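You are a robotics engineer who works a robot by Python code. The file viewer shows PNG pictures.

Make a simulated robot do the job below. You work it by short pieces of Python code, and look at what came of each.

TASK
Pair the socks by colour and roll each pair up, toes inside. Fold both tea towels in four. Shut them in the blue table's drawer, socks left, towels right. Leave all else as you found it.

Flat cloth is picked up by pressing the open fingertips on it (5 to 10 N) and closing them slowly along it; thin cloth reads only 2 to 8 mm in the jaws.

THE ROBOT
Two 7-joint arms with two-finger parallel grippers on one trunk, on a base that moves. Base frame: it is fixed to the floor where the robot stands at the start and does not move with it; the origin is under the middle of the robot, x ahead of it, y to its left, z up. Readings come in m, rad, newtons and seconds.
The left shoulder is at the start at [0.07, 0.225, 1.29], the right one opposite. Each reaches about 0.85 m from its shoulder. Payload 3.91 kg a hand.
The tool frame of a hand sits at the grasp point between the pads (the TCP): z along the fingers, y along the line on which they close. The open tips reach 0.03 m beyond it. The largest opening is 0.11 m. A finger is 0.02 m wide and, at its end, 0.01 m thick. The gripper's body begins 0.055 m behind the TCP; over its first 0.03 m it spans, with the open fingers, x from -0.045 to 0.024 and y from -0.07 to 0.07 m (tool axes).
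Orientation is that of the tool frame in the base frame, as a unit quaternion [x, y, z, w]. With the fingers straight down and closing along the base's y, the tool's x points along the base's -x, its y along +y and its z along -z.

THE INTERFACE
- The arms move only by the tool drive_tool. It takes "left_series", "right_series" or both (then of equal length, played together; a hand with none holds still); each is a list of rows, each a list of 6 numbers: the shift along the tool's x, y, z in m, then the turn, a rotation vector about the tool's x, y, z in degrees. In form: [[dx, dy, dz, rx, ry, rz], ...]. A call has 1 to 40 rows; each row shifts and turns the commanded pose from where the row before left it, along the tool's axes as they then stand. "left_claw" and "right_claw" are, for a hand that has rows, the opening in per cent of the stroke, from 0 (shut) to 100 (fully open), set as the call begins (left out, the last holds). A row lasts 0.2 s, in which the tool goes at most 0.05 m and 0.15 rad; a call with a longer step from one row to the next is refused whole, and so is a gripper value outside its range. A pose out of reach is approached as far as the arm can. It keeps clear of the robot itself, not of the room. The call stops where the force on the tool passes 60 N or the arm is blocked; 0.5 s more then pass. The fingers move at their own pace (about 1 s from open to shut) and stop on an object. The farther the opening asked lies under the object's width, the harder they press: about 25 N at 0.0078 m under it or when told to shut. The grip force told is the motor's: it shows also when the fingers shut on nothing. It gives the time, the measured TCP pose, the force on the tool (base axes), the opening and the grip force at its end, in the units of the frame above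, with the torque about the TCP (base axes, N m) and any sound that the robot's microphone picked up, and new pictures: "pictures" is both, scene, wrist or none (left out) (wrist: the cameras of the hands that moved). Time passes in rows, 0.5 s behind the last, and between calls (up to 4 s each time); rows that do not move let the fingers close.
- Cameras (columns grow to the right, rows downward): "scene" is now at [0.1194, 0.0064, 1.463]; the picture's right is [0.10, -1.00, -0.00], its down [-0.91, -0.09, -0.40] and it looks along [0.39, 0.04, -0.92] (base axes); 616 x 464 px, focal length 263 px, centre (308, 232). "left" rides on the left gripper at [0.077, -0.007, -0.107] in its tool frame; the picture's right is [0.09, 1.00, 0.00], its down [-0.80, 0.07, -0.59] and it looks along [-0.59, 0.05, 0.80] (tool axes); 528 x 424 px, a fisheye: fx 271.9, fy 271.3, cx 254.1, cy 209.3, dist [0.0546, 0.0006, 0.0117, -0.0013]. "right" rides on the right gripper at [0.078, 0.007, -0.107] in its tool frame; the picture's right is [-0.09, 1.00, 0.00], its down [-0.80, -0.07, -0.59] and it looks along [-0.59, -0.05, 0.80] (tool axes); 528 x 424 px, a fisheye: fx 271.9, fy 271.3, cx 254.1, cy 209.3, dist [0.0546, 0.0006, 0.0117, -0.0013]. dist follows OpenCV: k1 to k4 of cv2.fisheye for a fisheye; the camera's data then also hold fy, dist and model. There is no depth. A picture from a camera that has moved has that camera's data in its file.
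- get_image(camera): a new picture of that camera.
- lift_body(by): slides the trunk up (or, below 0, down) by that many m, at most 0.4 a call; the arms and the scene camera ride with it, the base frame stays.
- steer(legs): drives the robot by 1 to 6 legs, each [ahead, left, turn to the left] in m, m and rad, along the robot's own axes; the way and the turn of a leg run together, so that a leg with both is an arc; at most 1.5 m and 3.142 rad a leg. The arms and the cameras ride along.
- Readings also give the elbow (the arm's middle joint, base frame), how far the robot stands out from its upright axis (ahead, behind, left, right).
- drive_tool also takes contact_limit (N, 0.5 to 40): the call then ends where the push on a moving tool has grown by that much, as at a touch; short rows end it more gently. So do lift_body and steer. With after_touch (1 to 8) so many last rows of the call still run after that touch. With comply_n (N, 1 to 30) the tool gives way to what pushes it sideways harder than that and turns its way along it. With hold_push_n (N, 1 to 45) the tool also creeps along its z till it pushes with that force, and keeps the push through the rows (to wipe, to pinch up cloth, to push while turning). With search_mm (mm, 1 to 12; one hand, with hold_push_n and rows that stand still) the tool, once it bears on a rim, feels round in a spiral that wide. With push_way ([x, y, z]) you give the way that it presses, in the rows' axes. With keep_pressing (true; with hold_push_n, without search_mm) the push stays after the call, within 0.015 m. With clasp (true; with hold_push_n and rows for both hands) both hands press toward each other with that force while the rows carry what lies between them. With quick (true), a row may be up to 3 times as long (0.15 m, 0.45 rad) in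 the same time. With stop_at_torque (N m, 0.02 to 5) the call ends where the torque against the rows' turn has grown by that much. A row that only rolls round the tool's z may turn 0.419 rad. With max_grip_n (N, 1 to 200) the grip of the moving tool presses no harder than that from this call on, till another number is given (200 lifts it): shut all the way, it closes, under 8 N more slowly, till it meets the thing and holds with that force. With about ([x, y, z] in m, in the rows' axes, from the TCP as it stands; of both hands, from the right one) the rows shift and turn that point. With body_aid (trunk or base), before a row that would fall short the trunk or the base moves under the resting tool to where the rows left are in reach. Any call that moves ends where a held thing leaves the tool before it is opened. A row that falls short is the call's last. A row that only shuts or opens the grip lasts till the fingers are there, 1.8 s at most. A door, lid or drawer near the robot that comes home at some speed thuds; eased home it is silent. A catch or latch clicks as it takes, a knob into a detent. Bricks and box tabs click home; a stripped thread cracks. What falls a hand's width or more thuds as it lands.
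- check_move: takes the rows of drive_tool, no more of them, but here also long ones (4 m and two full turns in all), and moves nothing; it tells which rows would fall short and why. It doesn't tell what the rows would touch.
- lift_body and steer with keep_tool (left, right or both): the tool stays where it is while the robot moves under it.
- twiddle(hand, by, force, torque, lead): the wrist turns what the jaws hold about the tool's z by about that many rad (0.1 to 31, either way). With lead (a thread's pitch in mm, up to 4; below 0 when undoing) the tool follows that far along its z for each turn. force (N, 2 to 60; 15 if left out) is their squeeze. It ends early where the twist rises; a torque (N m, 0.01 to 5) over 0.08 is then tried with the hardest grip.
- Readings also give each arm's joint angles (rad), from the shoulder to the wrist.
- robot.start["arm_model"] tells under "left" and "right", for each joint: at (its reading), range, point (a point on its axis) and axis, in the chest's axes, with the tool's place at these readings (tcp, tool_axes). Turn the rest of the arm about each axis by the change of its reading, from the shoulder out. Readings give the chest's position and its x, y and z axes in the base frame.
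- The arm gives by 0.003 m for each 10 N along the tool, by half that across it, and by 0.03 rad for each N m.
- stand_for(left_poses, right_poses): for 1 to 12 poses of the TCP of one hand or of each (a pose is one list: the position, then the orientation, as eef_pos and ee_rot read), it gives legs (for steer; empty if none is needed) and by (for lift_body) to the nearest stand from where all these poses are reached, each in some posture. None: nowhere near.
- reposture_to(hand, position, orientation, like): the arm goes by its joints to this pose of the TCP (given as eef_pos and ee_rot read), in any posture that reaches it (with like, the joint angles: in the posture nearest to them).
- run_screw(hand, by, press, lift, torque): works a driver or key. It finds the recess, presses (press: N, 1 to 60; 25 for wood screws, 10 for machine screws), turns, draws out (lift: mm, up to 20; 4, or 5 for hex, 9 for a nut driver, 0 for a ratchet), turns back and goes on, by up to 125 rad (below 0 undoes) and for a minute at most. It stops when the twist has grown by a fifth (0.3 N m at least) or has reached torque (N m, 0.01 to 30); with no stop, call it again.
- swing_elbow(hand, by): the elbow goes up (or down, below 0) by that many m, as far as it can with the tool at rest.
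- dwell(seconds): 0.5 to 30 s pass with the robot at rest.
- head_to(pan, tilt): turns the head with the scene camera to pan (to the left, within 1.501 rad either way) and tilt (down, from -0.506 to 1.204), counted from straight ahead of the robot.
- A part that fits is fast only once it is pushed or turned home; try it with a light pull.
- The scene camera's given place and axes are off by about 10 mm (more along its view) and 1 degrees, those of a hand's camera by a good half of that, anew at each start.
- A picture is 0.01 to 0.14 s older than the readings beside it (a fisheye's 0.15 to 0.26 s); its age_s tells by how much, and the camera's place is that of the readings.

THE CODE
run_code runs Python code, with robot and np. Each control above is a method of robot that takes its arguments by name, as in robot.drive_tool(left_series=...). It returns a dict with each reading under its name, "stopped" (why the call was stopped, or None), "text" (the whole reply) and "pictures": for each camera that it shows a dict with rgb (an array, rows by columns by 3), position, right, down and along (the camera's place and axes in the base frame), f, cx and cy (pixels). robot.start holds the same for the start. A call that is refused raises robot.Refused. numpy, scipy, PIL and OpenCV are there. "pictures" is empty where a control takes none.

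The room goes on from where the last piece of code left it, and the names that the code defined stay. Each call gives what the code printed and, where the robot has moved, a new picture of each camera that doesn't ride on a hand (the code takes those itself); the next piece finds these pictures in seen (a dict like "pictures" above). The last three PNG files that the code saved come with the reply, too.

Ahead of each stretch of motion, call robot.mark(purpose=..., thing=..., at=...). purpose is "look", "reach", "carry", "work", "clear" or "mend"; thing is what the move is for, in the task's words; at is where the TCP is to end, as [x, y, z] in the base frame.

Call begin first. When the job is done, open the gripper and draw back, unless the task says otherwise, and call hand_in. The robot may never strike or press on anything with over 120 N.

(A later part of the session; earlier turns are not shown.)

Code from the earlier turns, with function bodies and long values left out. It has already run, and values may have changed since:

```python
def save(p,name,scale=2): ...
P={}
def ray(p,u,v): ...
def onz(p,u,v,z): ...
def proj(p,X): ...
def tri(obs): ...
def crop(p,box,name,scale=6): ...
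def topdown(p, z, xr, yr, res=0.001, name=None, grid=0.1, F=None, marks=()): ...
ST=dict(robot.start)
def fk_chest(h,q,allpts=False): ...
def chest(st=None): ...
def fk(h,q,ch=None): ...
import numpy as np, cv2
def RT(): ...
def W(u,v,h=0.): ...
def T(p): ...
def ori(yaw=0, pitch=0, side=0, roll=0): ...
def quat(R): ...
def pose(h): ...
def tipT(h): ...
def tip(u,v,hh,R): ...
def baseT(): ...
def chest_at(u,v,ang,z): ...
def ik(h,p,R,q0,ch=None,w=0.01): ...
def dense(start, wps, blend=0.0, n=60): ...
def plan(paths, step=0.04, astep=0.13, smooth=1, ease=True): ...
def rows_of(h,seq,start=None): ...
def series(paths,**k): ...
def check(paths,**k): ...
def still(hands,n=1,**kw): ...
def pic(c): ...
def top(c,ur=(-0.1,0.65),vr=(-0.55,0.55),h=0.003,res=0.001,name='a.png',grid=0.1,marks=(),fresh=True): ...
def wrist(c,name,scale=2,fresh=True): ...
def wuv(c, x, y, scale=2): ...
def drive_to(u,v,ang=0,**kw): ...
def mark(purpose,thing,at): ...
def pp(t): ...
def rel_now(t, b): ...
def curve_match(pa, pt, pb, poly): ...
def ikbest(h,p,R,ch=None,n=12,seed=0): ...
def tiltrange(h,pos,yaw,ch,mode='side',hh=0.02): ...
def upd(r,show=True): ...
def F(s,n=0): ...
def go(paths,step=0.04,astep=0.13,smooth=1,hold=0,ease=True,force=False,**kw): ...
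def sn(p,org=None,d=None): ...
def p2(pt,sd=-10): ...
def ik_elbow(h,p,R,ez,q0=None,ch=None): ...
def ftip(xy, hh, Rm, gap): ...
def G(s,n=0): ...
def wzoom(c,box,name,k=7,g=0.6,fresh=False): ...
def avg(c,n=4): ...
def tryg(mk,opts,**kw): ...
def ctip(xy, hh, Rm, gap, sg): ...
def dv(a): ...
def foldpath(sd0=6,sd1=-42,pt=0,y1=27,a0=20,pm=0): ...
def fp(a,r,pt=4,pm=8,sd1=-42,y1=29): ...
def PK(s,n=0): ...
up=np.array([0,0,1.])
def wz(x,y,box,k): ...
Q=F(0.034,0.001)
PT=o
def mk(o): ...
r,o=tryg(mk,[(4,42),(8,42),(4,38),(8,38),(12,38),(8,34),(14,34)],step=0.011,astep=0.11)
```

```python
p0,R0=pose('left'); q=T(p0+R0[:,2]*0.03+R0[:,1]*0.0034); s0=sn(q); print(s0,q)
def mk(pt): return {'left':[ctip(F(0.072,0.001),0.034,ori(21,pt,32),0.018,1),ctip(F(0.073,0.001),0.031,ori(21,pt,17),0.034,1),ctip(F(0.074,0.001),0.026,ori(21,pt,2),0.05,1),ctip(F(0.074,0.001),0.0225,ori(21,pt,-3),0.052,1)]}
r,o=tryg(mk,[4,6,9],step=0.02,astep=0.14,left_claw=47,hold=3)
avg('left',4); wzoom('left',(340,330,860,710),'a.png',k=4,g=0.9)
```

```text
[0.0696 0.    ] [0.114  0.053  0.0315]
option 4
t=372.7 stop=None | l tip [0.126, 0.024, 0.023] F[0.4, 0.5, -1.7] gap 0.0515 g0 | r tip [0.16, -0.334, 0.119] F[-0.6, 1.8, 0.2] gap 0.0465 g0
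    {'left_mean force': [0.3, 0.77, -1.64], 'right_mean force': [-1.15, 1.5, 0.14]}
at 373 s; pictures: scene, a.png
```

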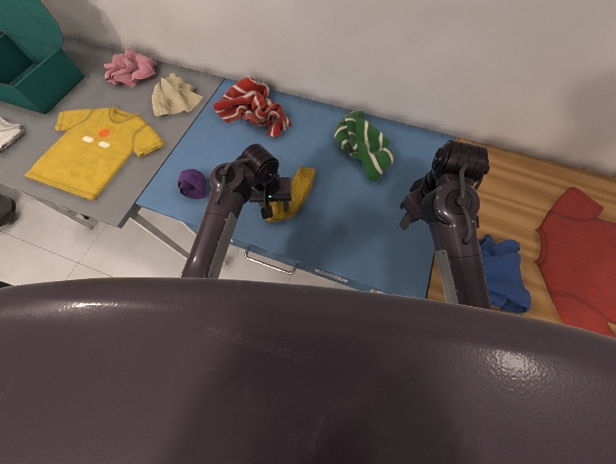

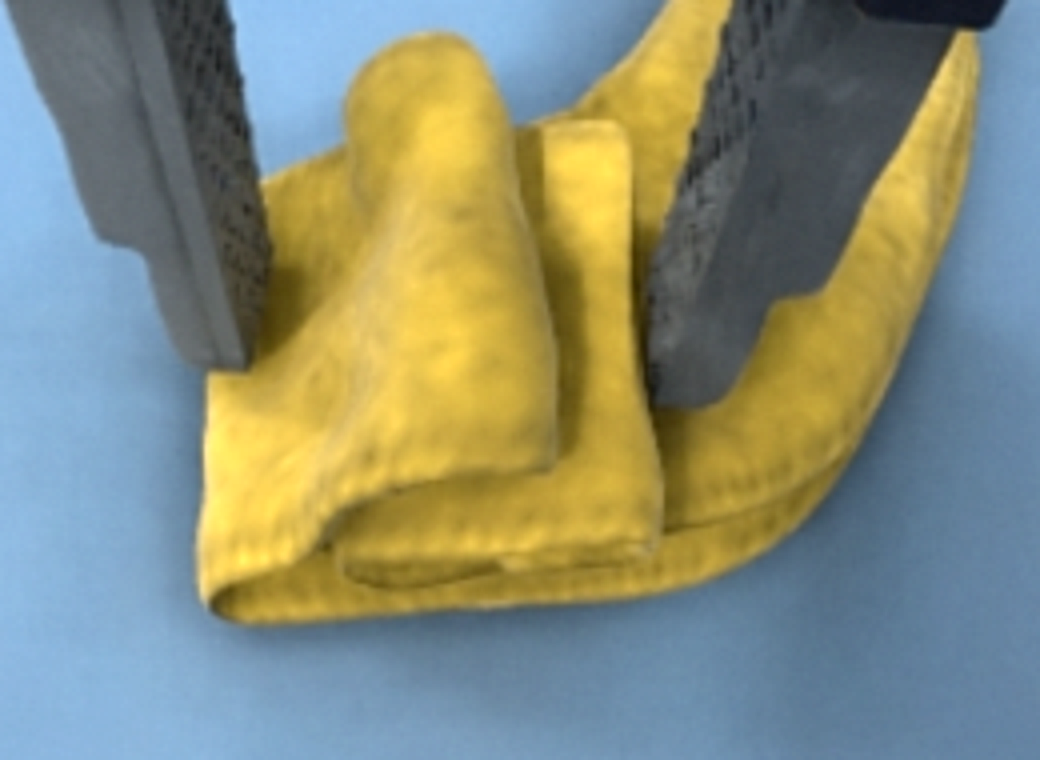

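```python
r=go({'left':[ctip(F(0.075,0.001),0.0158,ori(21,4,-5),0.052,1)]},step=0.004,hold=3)
def mk(pt): return {'left':[ctip(F(0.072,0.001),0.04,ori(21,pt,-5),0.052,1),ctip(F(0.074,0.001),0.075,ori(24,pt,-3),0.052,1)]}
r,o=tryg(mk,[5,8,11],step=0.018)
avg('left',4); avg('scene',4); wzoom('left',(340,380,860,760),'a.png',k=4,g=0.9)
top('left',(0.04,0.32),(-0.10,0.14),0.022,0.0003,name='b.png',grid=0.02,fresh=False,marks=[F(0.074)]); print(T(P['left']['position']))
top('scene',(0.04,0.32),(-0.10,0.14),0.018,0.0003,name='c.png',grid=0.02,fresh=False,marks=[F(0.074)])
```

```text
t=373.8 stop=None | l tip [0.126, 0.024, 0.019] F[0.4, 1.2, 1.0] gap 0.0515 g0 | r tip [0.16, -0.334, 0.119] F[-0.6, 1.8, 0.2] gap 0.0465 g0
    {'left_mean force': [-0.14, 1.38, 0.89], 'right_mean force': [-1.17, 1.48, 0.14]}
option 5
t=375.2 stop=None | l tip [0.126, 0.026, 0.077] F[0.5, 2.9, -0.7] gap 0.0515 g0 | r tip [0.16, -0.334, 0.119] F[-0.6, 1.8, 0.1] gap 0.0465 g0
[ 0.0447 -0.0097  0.2069]
at 375 s; pictures: scene, a.png, b.png, c.png
```

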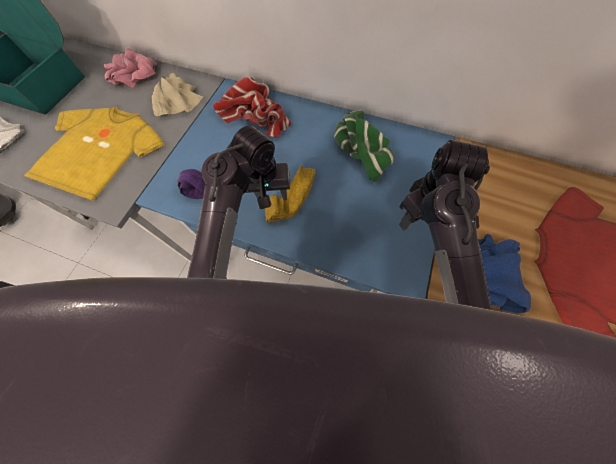

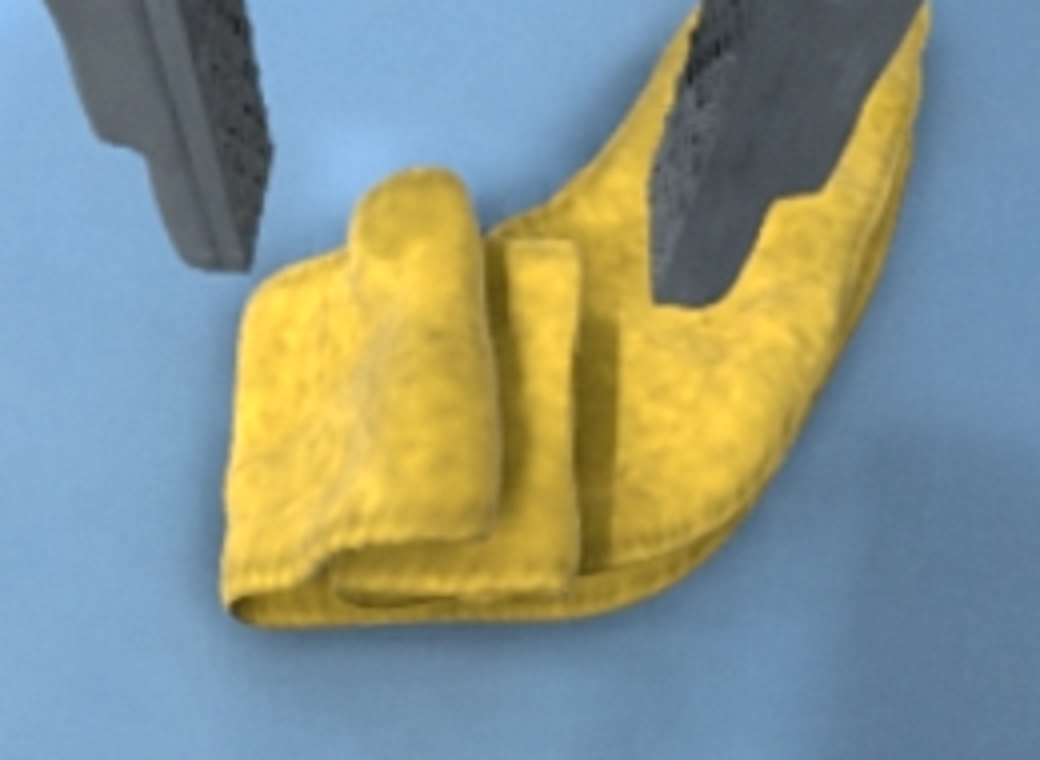

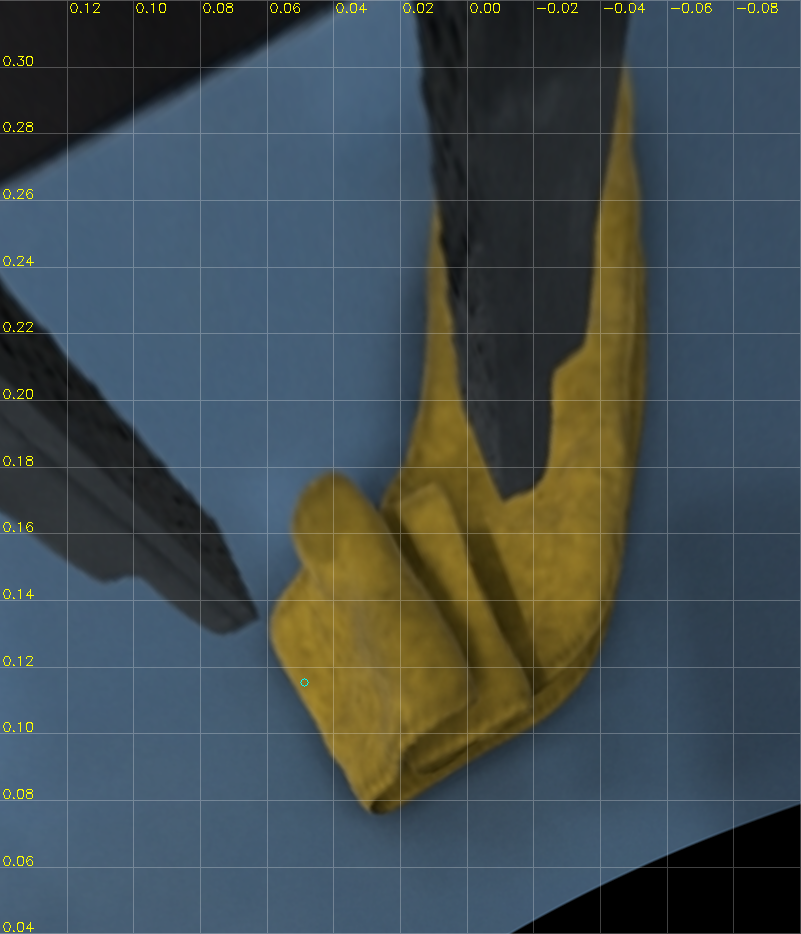

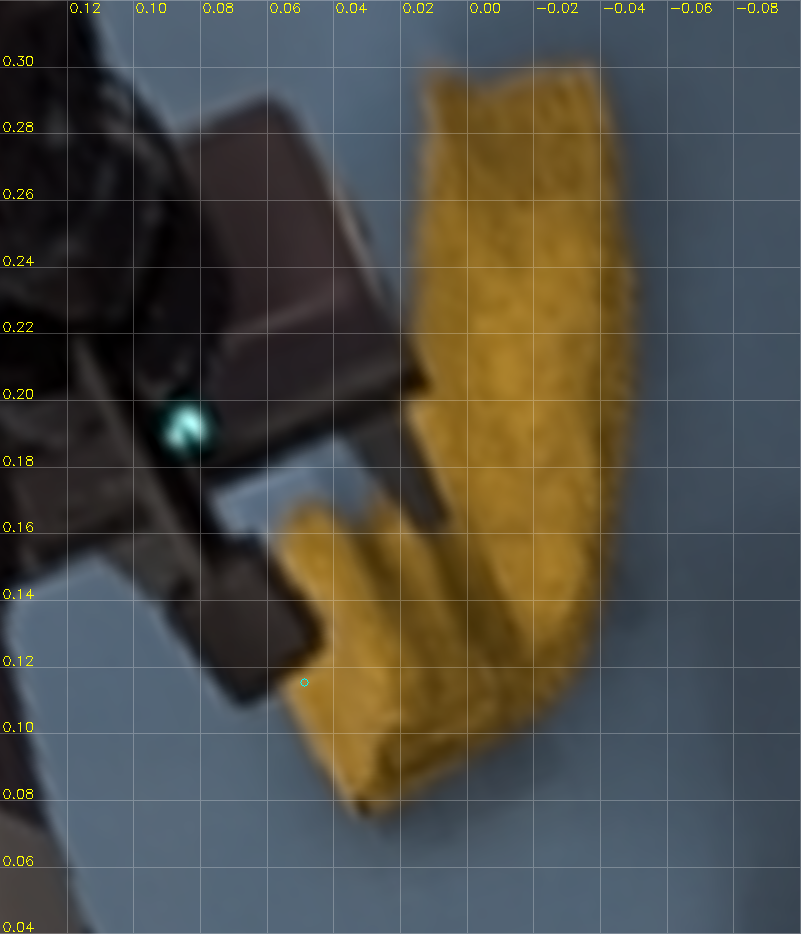

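```python
org=np.array([0.296,-0.013]); ld=dv(177); M=np.array([0.146,-0.006]); e=dv(120); nn=dv(30); RC=np.array([0.105,0.047])
def fp(a,r,pt=4,pm=8,sd1=-42,y0=87,y1=30):
    f=a/150; c=np.cos(np.radians(a))*r; hh=0.014+np.sin(np.radians(a))*r
    xy=M-ld*c if c>0 else M+e*(-c)
    yaw=y0+(y1-y0)*np.clip((a-35)/(130-35),0,1)
    return ctip(xy,hh,ori(yaw,pt*f+pm*np.sin(np.pi*min(f,1)),10+(sd1-10)*min(f,1)),0.005,1)
for b in [(-0.3115,-0.16,0),(-0.3115,-0.12,0),(-0.3115,-0.2,0)]:
    R_=ori(87,0,6)
    path=[ctip(G(0.033),0.05,R_,0.046,1),ctip(G(0.033),0.015,ori(87,0,10),0.03,1)]+[fp(a,0.112) for a in (20,45,70,95,120,145,165)]
    r=robot.check_move(**series({'left':[rel_now(t,b) for t in path]},step=0.049,astep=0.148)); print(b,r['text'][:250])
```

```text
(-0.3115, -0.16, 0) left hand would fall short: row 19 (row 19: the arm would meet the robot's body; short by 0.019 m and 0.122 rad; another posture of the arm reaches the last pose; with body_aid the robot looks for a place from which the rows are in reach)
(-0.3115, -0.12, 0) left hand would fall short: row 19 (row 19: the arm would meet the robot's body; short by 0.009 m and 0.052 rad; another posture of the arm reaches the last pose; with body_aid the robot looks for a place from which the rows are in reach)
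(-0.3115, -0.2, 0) left hand would fall short: row 18, 19, 20, 21, 22, 23 (row 18: the arm would meet the robot's body; short by 0.009 m and 0.052 rad; another posture of the arm reaches the last pose; with body_aid the robot looks for a place from which the rows are i
at 375 s; pictures: scene
```

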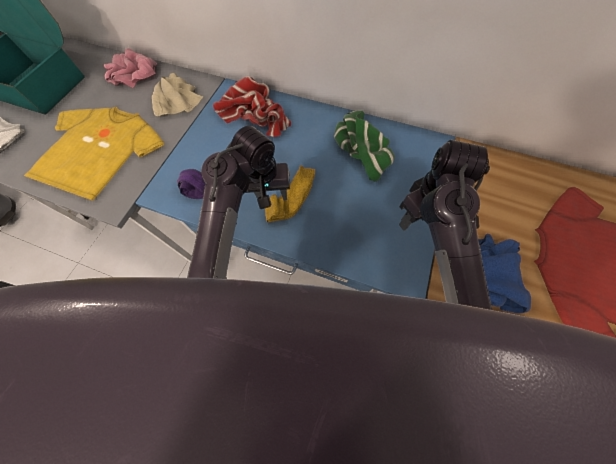

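```python
R_=ori(87,0,6)
mark('reach','yellow socks (cuffs)',ctip(G(0.035),0.016,R_,0.05,1)[0])
drive_to(-0.318,-0.12,0)
r=go({'left':[ctip(G(0.035),0.052,R_,0.05,1)]})
avg('left',4); avg('scene',3)
top('left',(0.16,0.34),(-0.10,0.08),0.018,0.0002,name='a.png',grid=0.02,fresh=False)
wrist('left','b.png',fresh=False); wzoom('left',(50,330,380,630),'c.png',k=6,g=0.9)
print(T(P['left']['position']))
```

```text
t=377.0 stop=None | l tip [0.172, 0.02, 0.076] F[0.4, 2.6, -0.1] gap 0.0515 g0 | r tip [0.114, -0.336, 0.119] F[1.4, 2.6, 0.6] gap 0.0465 g0
base [-0.312  -0.1251 -0.0724]
t=379.7 stop=None | l tip [0.286, -0.013, 0.05] F[1.0, 2.1, -1.4] gap 0.0515 g0 | r tip [0.113, -0.337, 0.119] F[1.0, 2.1, 0.9] gap 0.0465 g0
[ 0.304  -0.0928  0.1852]
at 380 s; pictures: scene, a.png, b.png, c.png
```

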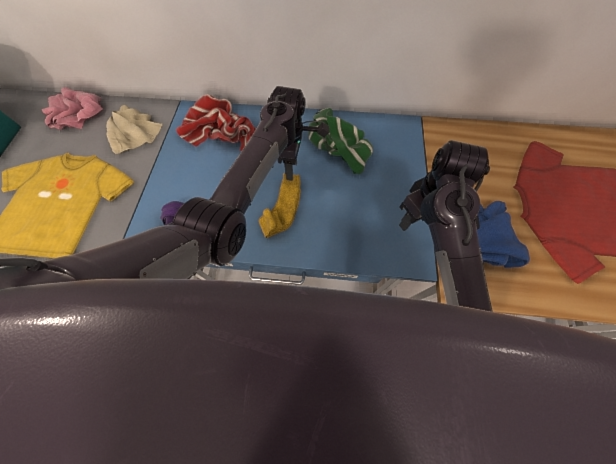

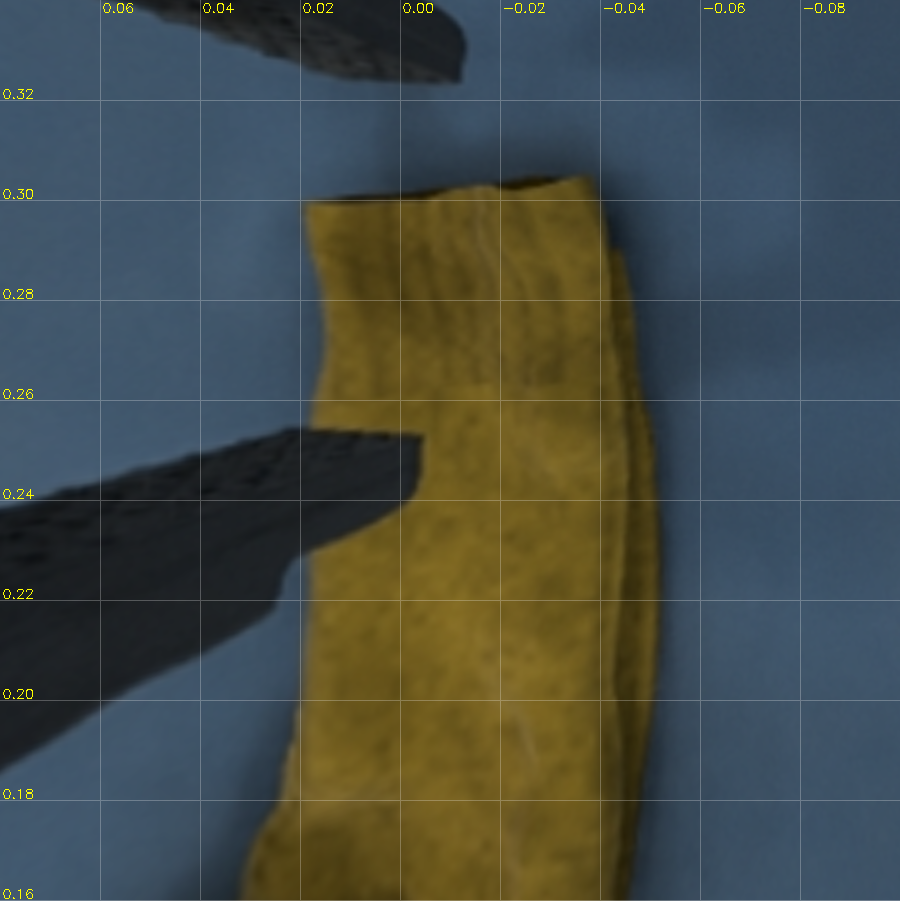

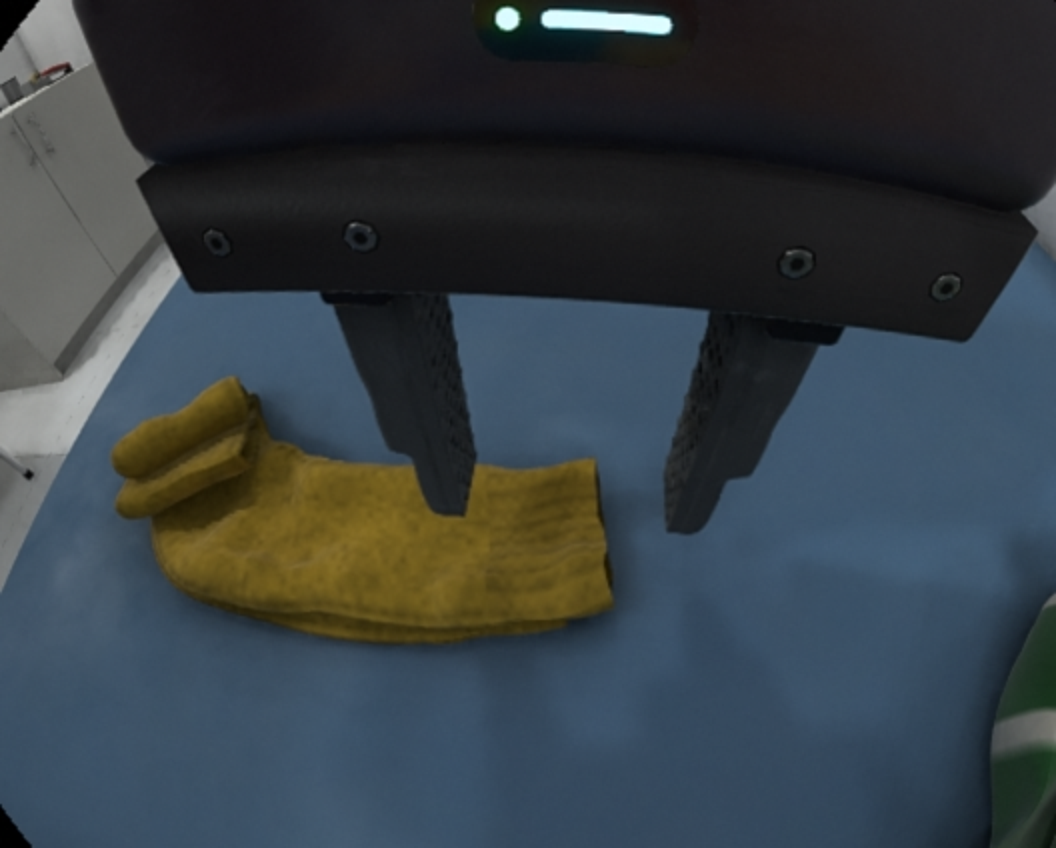

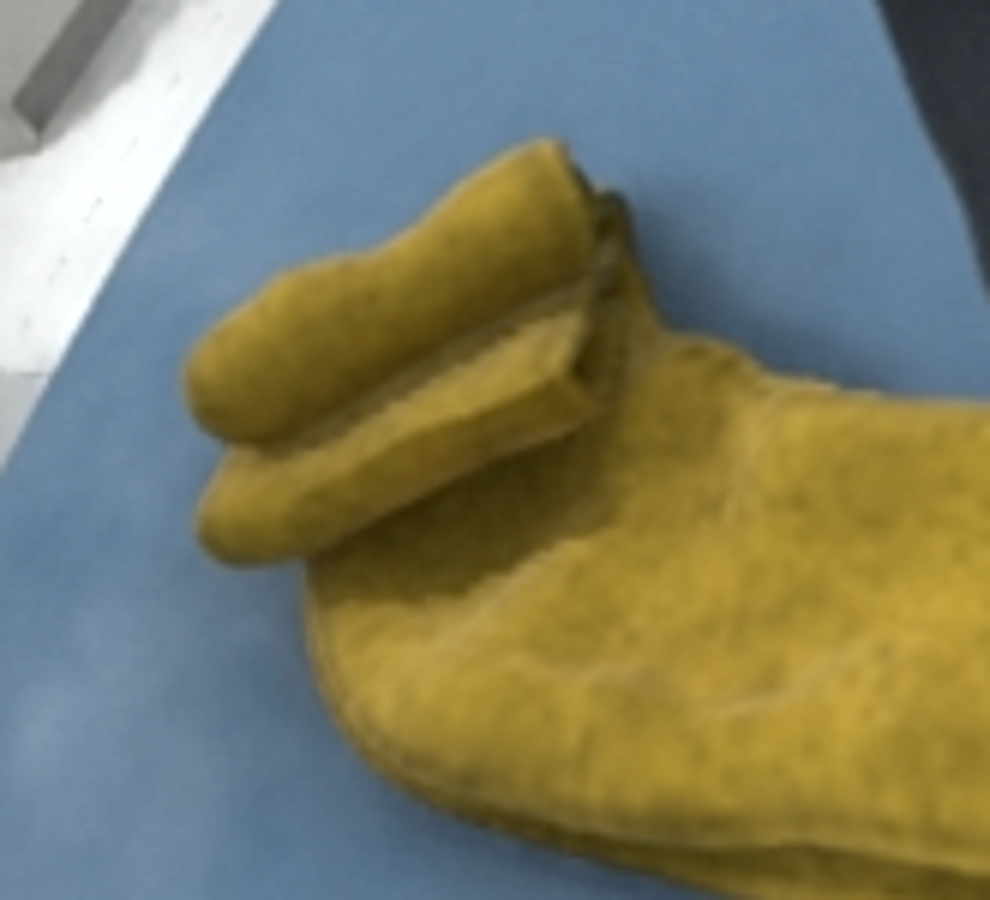

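```python
Q=np.array([0.255,-0.016])
r=go({'left':[ctip(Q,0.0152,ori(89,0,5),0.051,1)]},step=0.015,hold=1)
r=go({'left':[ctip(Q,0.0145,ori(89,0,9),0.024,1)]},step=0.005,astep=0.03,hold=1,left_claw=22,max_grip_n=18)
wzoom('left',(380,330,760,630),'a.png',k=5,g=0.8,fresh=True)
r=go({'left':[ctip(Q,0.0138,ori(89,0,10),0.006,1)]},step=0.004,astep=0.03,hold=3,left_claw=0,max_grip_n=20)
wzoom('left',(380,330,760,630),'b.png',k=5,g=0.8,fresh=True)
```

```text
t=380.7 stop=None | l tip [0.281, -0.016, 0.013] F[-1.0, 2.0, -0.5] gap 0.0515 g0 | r tip [0.113, -0.337, 0.119] F[1.1, 2.2, 0.9] gap 0.0465 g0
t=382.1 stop=None | l tip [0.267, -0.017, 0.013] F[1.6, 1.2, 0.8] gap 0.0224 g1 | r tip [0.113, -0.337, 0.119] F[1.1, 2.3, 0.9] gap 0.0465 g0
t=383.3 stop=None | l tip [0.258, -0.016, 0.013] F[0.4, 3.4, 2.6] gap 0.0052 g24 | r tip [0.113, -0.337, 0.119] F[1.0, 2.3, 1.0] gap 0.0465 g0
    {'left_mean force': [-0.75, 3.57, 2.58], 'right_mean force': [0.17, 2.43, 0.93]}
at 383 s; pictures: scene, a.png, b.png
```

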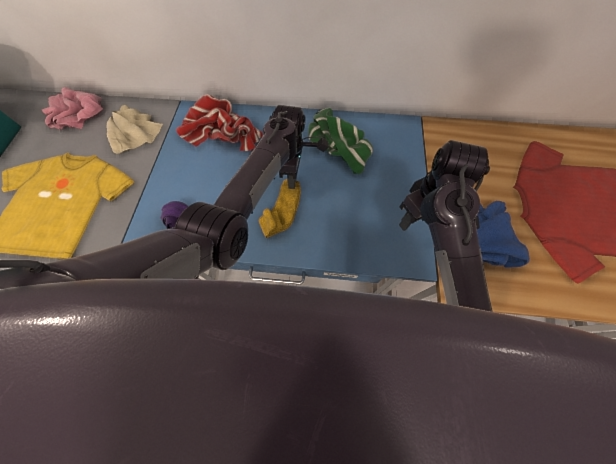

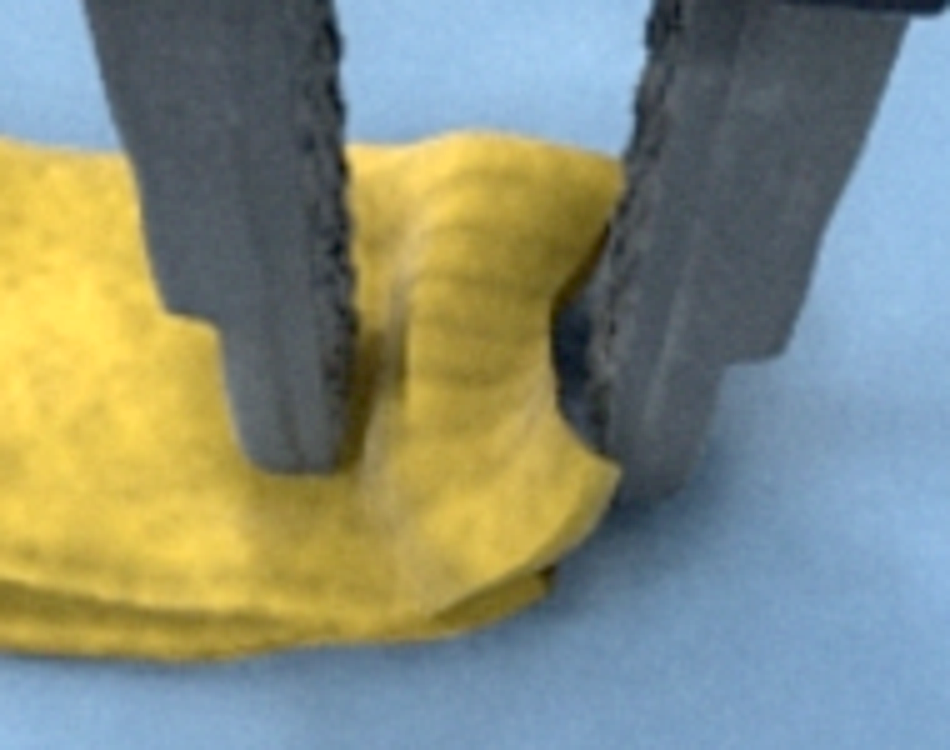

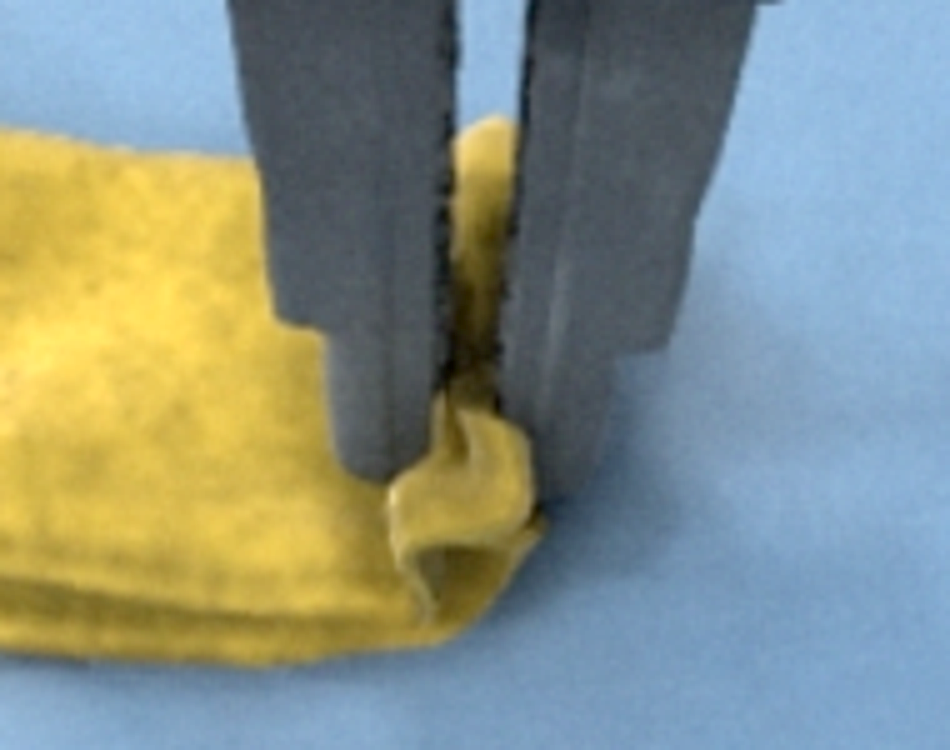

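```python
ld=dv(176); M=np.array([0.152,-0.009])
mark('work','yellow socks: wind the legs round the roll',ctip(RC+e*0.03,0.03,ori(30,4,-46),0.005,1)[0])
r,o=tryg(lambda pm:{'left':[fp(a,rr,4,pm,y0=89) for a,rr in [(15,.101),(40,.099),(65,.097),(90,.095)]]},[8,12,16],step=0.03,astep=0.12)
wrist('left','a.png'); crop(pic('scene'),(230,160,330,250),'b.png',9)
```

```text
option 8
t=385.8 stop=None | l tip [0.154, -0.01, 0.109] F[1.7, 1.6, -0.3] gap 0.0047 g24 | r tip [0.113, -0.337, 0.119] F[-0.8, 2.9, 0.3] gap 0.0465 g0
at 386 s; pictures: scene, a.png, b.png
```

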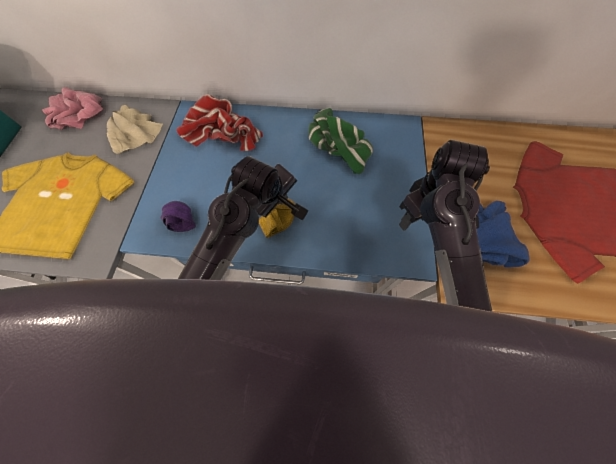

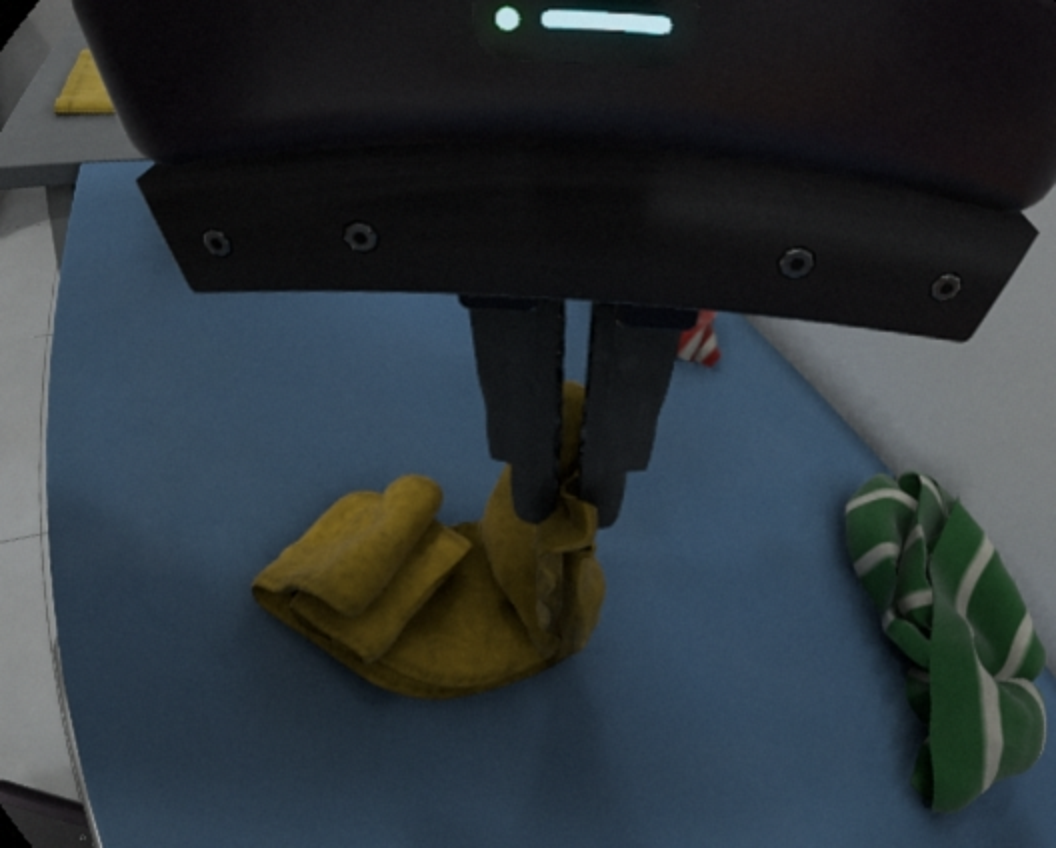

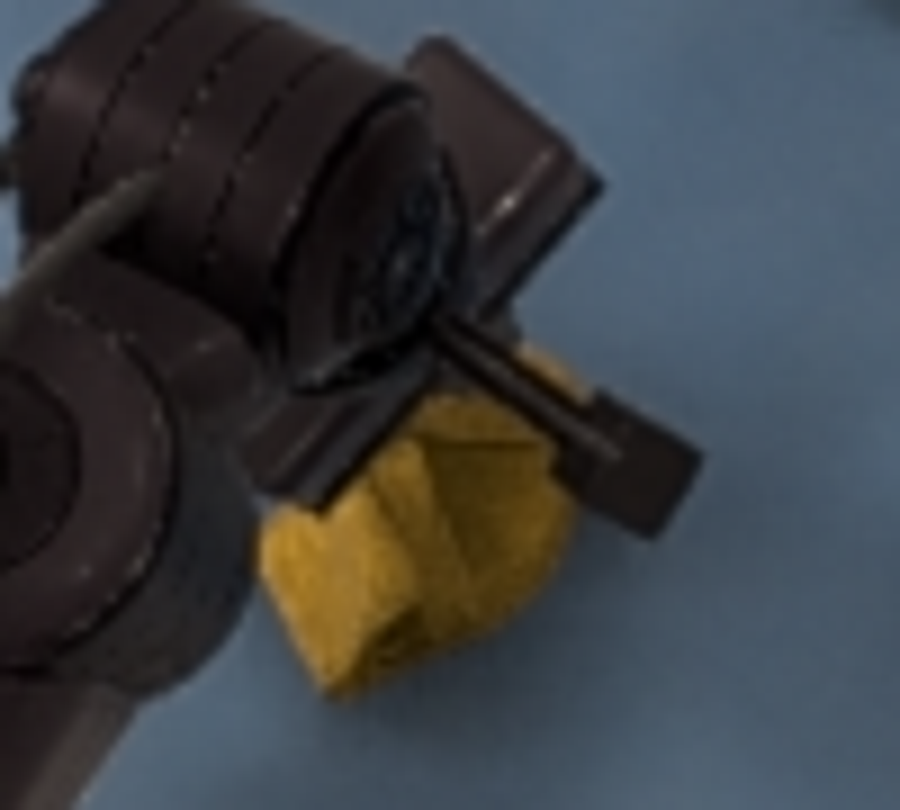

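```python
def mk(pt): return {'left':[ctip(PK(-0.036,0.012),0.098,ori(46,pt+5,-29),0.005,1),ctip(PK(-0.012,0.004),0.08,ori(35,pt+3,-37),0.005,1),ctip(PK(0.008,-0.003),0.056,ori(30,pt,-44),0.005,1),ctip(PK(0.018,-0.006),0.04,ori(30,pt,-46),0.005,1)]}
r,o=tryg(mk,[4,8,12],step=0.02,astep=0.1); PT=o
avg('scene',4); avg('left',3)
top('scene',(0.02,0.22),(-0.08,0.14),0.022,0.00025,name='a.png',grid=0.02,fresh=False,marks=[PK(0,0)])
wzoom('left',(380,330,860,720),'b.png',k=5,g=0.8)
```

```text
option 4
t=389.6 stop=None | l tip [0.092, 0.057, 0.042] F[1.9, 2.1, 1.3] gap 0.0047 g23 | r tip [0.113, -0.336, 0.12] F[-0.0, 1.1, 1.0] gap 0.0465 g0
at 390 s; pictures: scene, a.png, b.png
```

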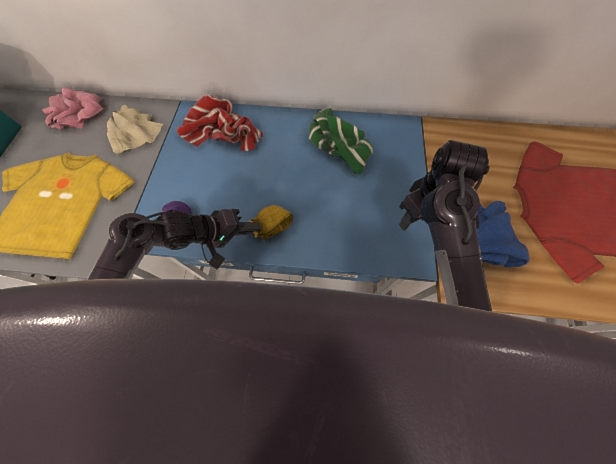

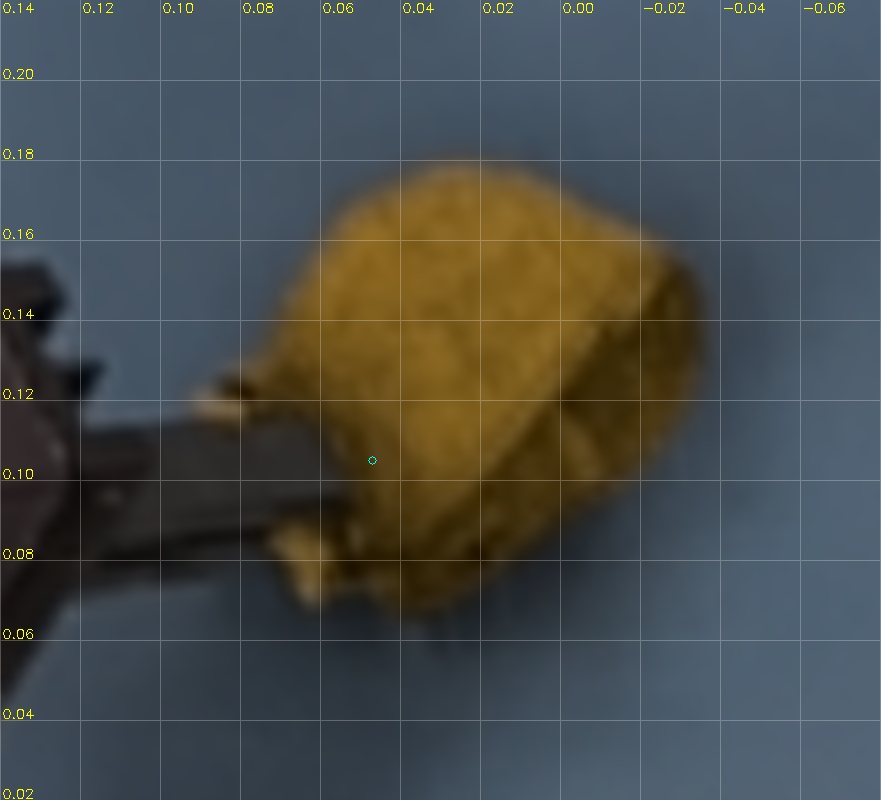

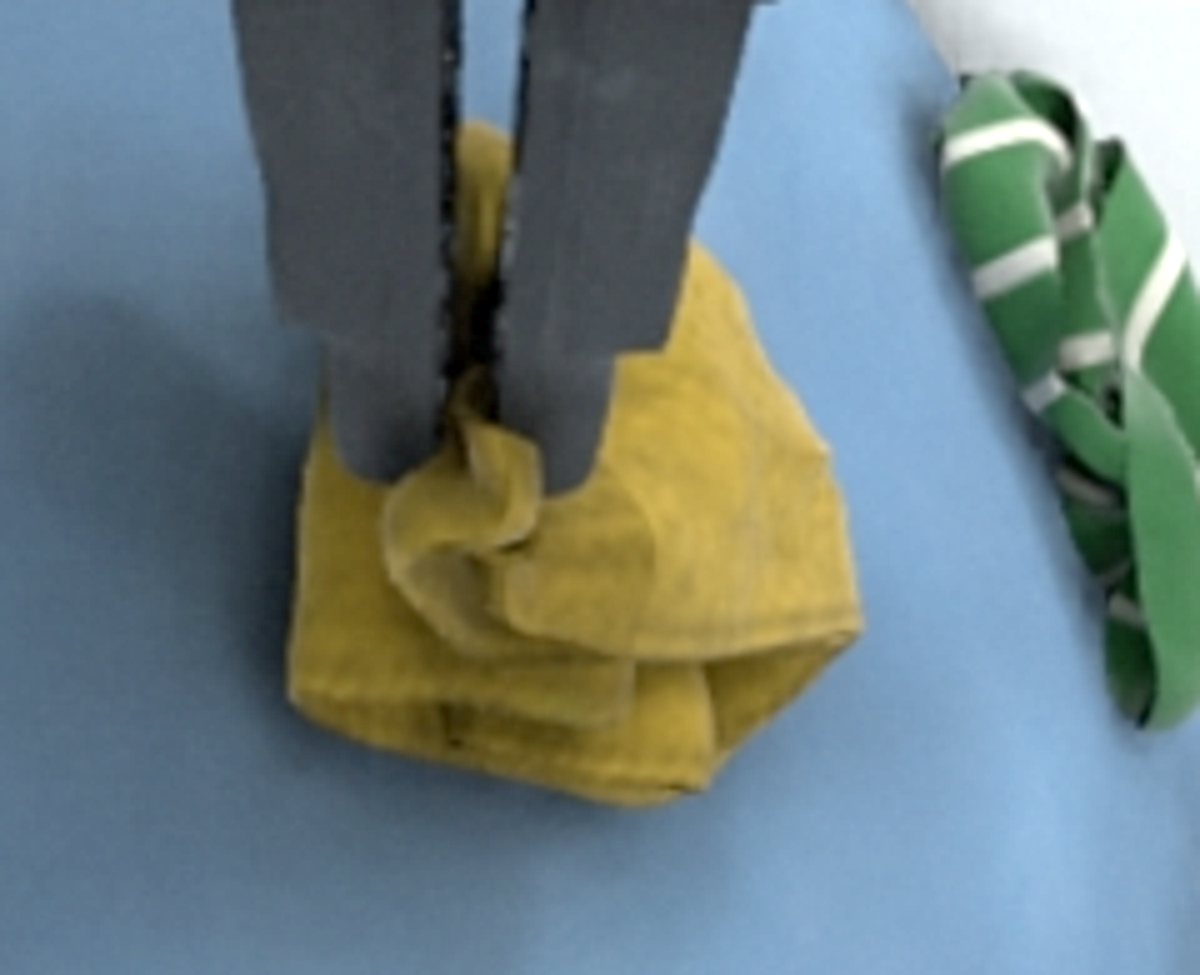

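```python
r=go({'left':[ctip(PK(0.023,-0.008),0.029,ori(30,PT,-48),0.005,1)]},step=0.008,astep=0.1)
p0,R0=pose('left'); ew=W(e[0],e[1])-W(0,0)
mark('clear','yellow socks',p0+ew*0.05+up*0.03)
r=still(['left'],2,left_claw=18)
r=go({'left':[(p0+ew*0.018+up*0.001,R0),(p0+ew*0.036+up*0.006,R0),(p0+ew*0.04+up*0.045,ori(32,6,-34))]},step=0.012,astep=0.1)
avg('scene',4); avg('left',3)
wzoom('left',(380,380,860,760),'a.png',k=5,g=0.8); top('scene',(0.02,0.22),(-0.08,0.14),0.025,0.00025,name='b.png',grid=0.02,fresh=False,marks=[PK(0,0)])
```

```text
t=390.6 stop=None | l tip [0.088, 0.062, 0.031] F[1.0, 1.4, 1.4] gap 0.0047 g23 | r tip [0.113, -0.336, 0.12] F[-0.0, 1.1, 1.0] gap 0.0465 g0
t=391.6 stop=None | l tip [0.088, 0.062, 0.031] F[1.1, 1.3, 1.5] gap 0.0195 g0 | r tip [0.113, -0.336, 0.12] F[0.1, 1.1, 1.0] gap 0.0465 g0
    {'left_mean force': [0.48, 1.64, 1.58], 'right_mean force': [-0.32, 1.04, 1.0]}
t=393.7 stop=None | l tip [0.067, 0.102, 0.07] F[-0.2, 2.1, 0.3] gap 0.0195 g0 | r tip [0.113, -0.336, 0.12] F[0.1, 1.0, 1.0] gap 0.0465 g0
at 394 s; pictures: scene, a.png, b.png
```

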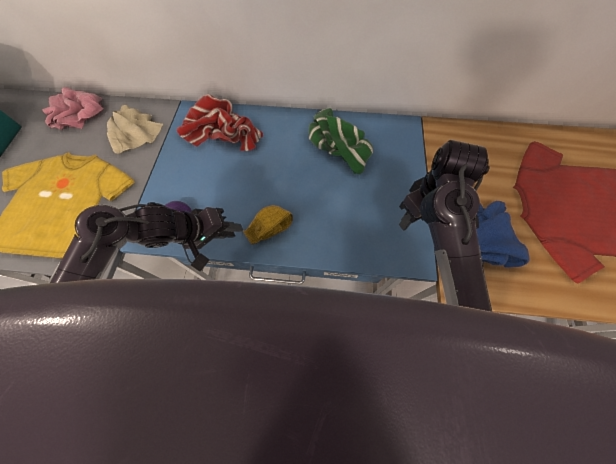

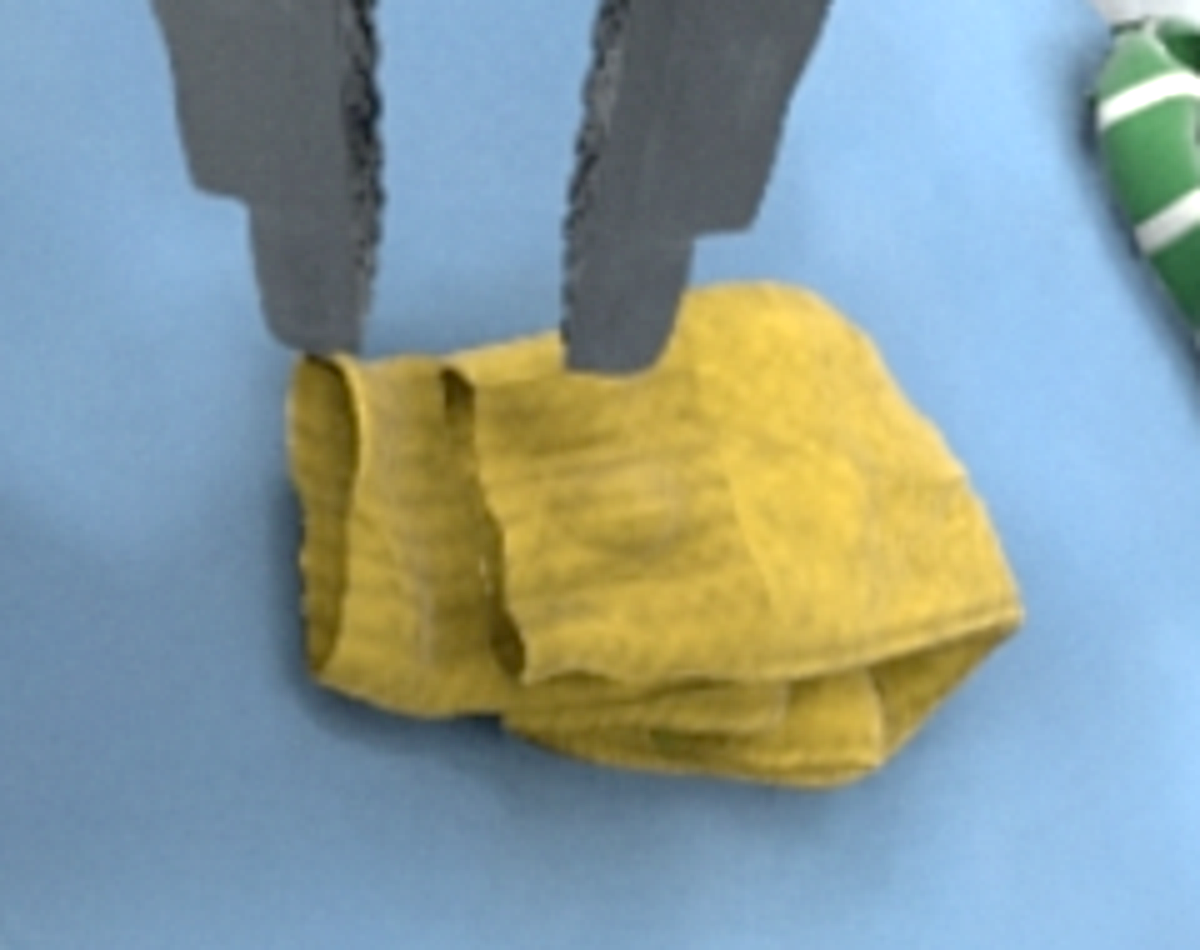

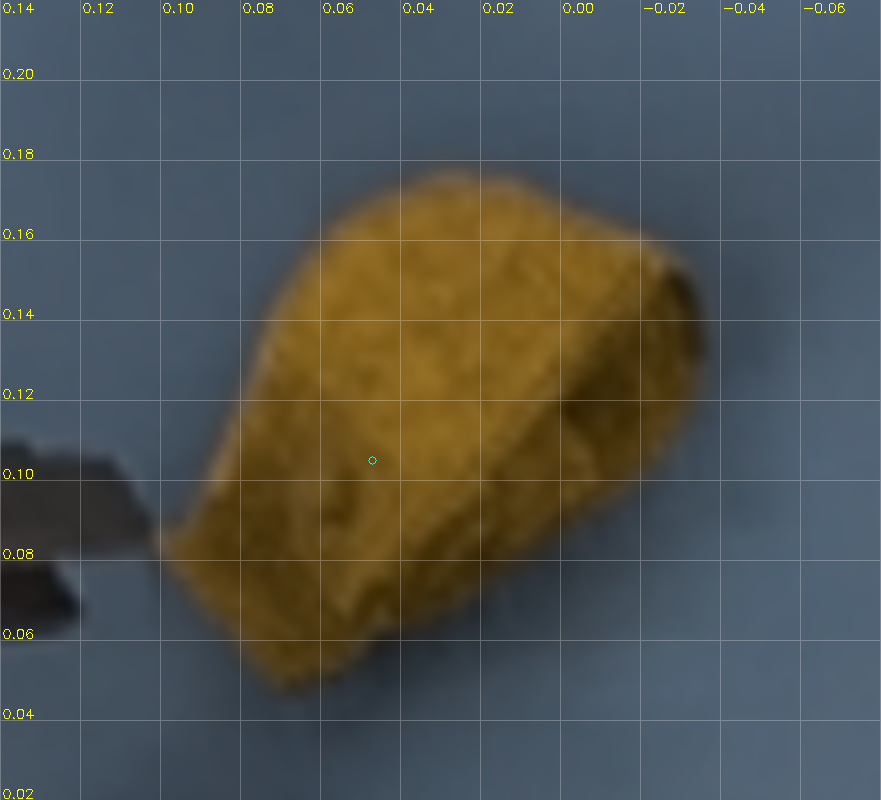

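```python
C=np.array([0.122,0.028]); ax=dv(135)
mark('reach','yellow socks (roll)',tip(C[0],C[1],0.016,ori(45,3,0))[0])
r,o=tryg(lambda pt:{'left':[tip(0.085,0.08,0.095,ori(37,pt+3,-20)),tip(C[0],C[1],0.075,ori(45,pt,0))]},[3,5,8],left_claw=92,step=0.035); PT=o
avg('scene',3); avg('left',4)
wzoom('left',(300,380,860,760),'a.png',k=4,g=0.8); top('left',(0.02,0.22),(-0.08,0.14),0.03,0.00025,name='b.png',grid=0.02,fresh=False,marks=[C,C+ax*.05,C-ax*.05])
print(T(P['left']['position']))
```

```text
Traceback (most recent call last):
  File "code157", line 3, in <module>
    r,o=tryg(lambda pt:{'left':[tip(0.085,0.08,0.095,ori(37,pt+3,-20)),tip(C[0],C[1],0.075,ori(45,pt,0))]},[3,5,8],left_claw=92,step=0.035); PT=o
        ~~~~^^^^^^^^^^^^^^^^^^^^^^^^^^^^^^^^^^^^^^^^^^^^^^^^^^^^^^^^^^^^^^^^^^^^^^^^^^^^^^^^^^^^^^^^^^^^^^^^^^^^^^^^^^^^^^^^^^^^^^^^^^^^^^^
  File "code67", line 10, in tryg
    raise RuntimeError('not moved: '+r['text'])
RuntimeError: not moved: left hand would fall short: row 6, 7 (row 6: joint 5, 7 at its end (1 is at the shoulder); short by 0.02 m and 0.122 rad; another posture of the arm reaches the last pose; with body_aid the robot looks for a place from which the rows are in reach)
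at 394 s; pictures: scene
```

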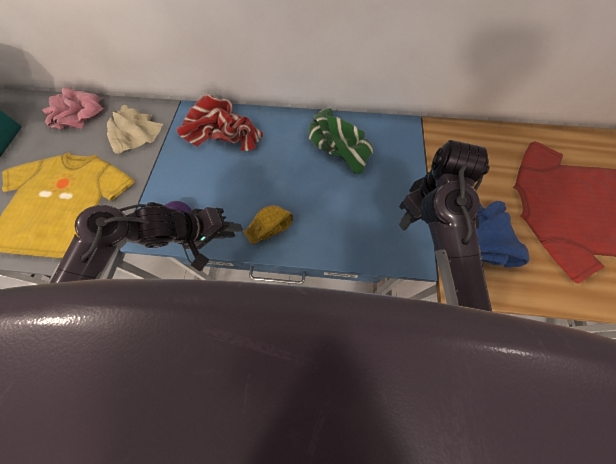

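```python
print(ST['left_joint angles'],T(ST['left_elbow']))
for y in (45,40,35):
  for y1,p1,s1 in [(37,6,-20),(45,15,-20),(50,4,-25),(30,20,-10)]:
    R_=ori(y,3,0)
    r=robot.check_move(**series({'left':[tip(0.085,0.08,0.095,ori(y1,p1,s1)),tip(C[0],C[1],0.075,R_),tip(C[0],C[1],0.016,R_)]},step=0.03,astep=0.1)); print(y,y1,p1,s1,r['text'][:150])
```

```text
[-0.428, 0.567, 0.171, 1.984, -1.101, -0.49, 1.848] [-0.3315  0.2673  0.303 ]
45 37 6 -20 left hand would fall short: row 6, 7 (row 6: joint 5, 7 at its end (1 is at the shoulder); short by 0.005 m and 0.035 rad; another posture of the arm 
45 45 15 -20 every row is in reach
45 50 4 -25 left hand would fall short: row 8, 9 (row 8: joint 5, 7 at its end (1 is at the shoulder); short by 0.013 m and 0.087 rad; another posture of the arm 
45 30 20 -10 every row is in reach
40 37 6 -20 left hand would fall short: row 7 (row 7: joint 5, 7 at its end (1 is at the shoulder); short by 0.017 m and 0.087 rad; another posture of the arm rea
40 45 15 -20 every row is in reach
40 50 4 -25 left hand would fall short: row 8, 9 (row 8: joint 5, 7 at its end (1 is at the shoulder); short by 0.008 m and 0.052 rad; another posture of the arm 
40 30 20 -10 every row is in reach
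35 37 6 -20 left hand would fall short: row 7 (row 7: joint 5, 7 at its end (1 is at the shoulder); short by 0.007 m and 0.035 rad; another posture of the arm rea
35 45 15 -20 every row is in reach
35 50 4 -25 left hand would fall short: row 9 (row 9: joint 5, 7 at its end (1 is at the shoulder); short by 0.012 m and 0.087 rad; another posture of the arm rea
35 30 20 -10 every row is in reach
at 394 s; pictures: scene
```

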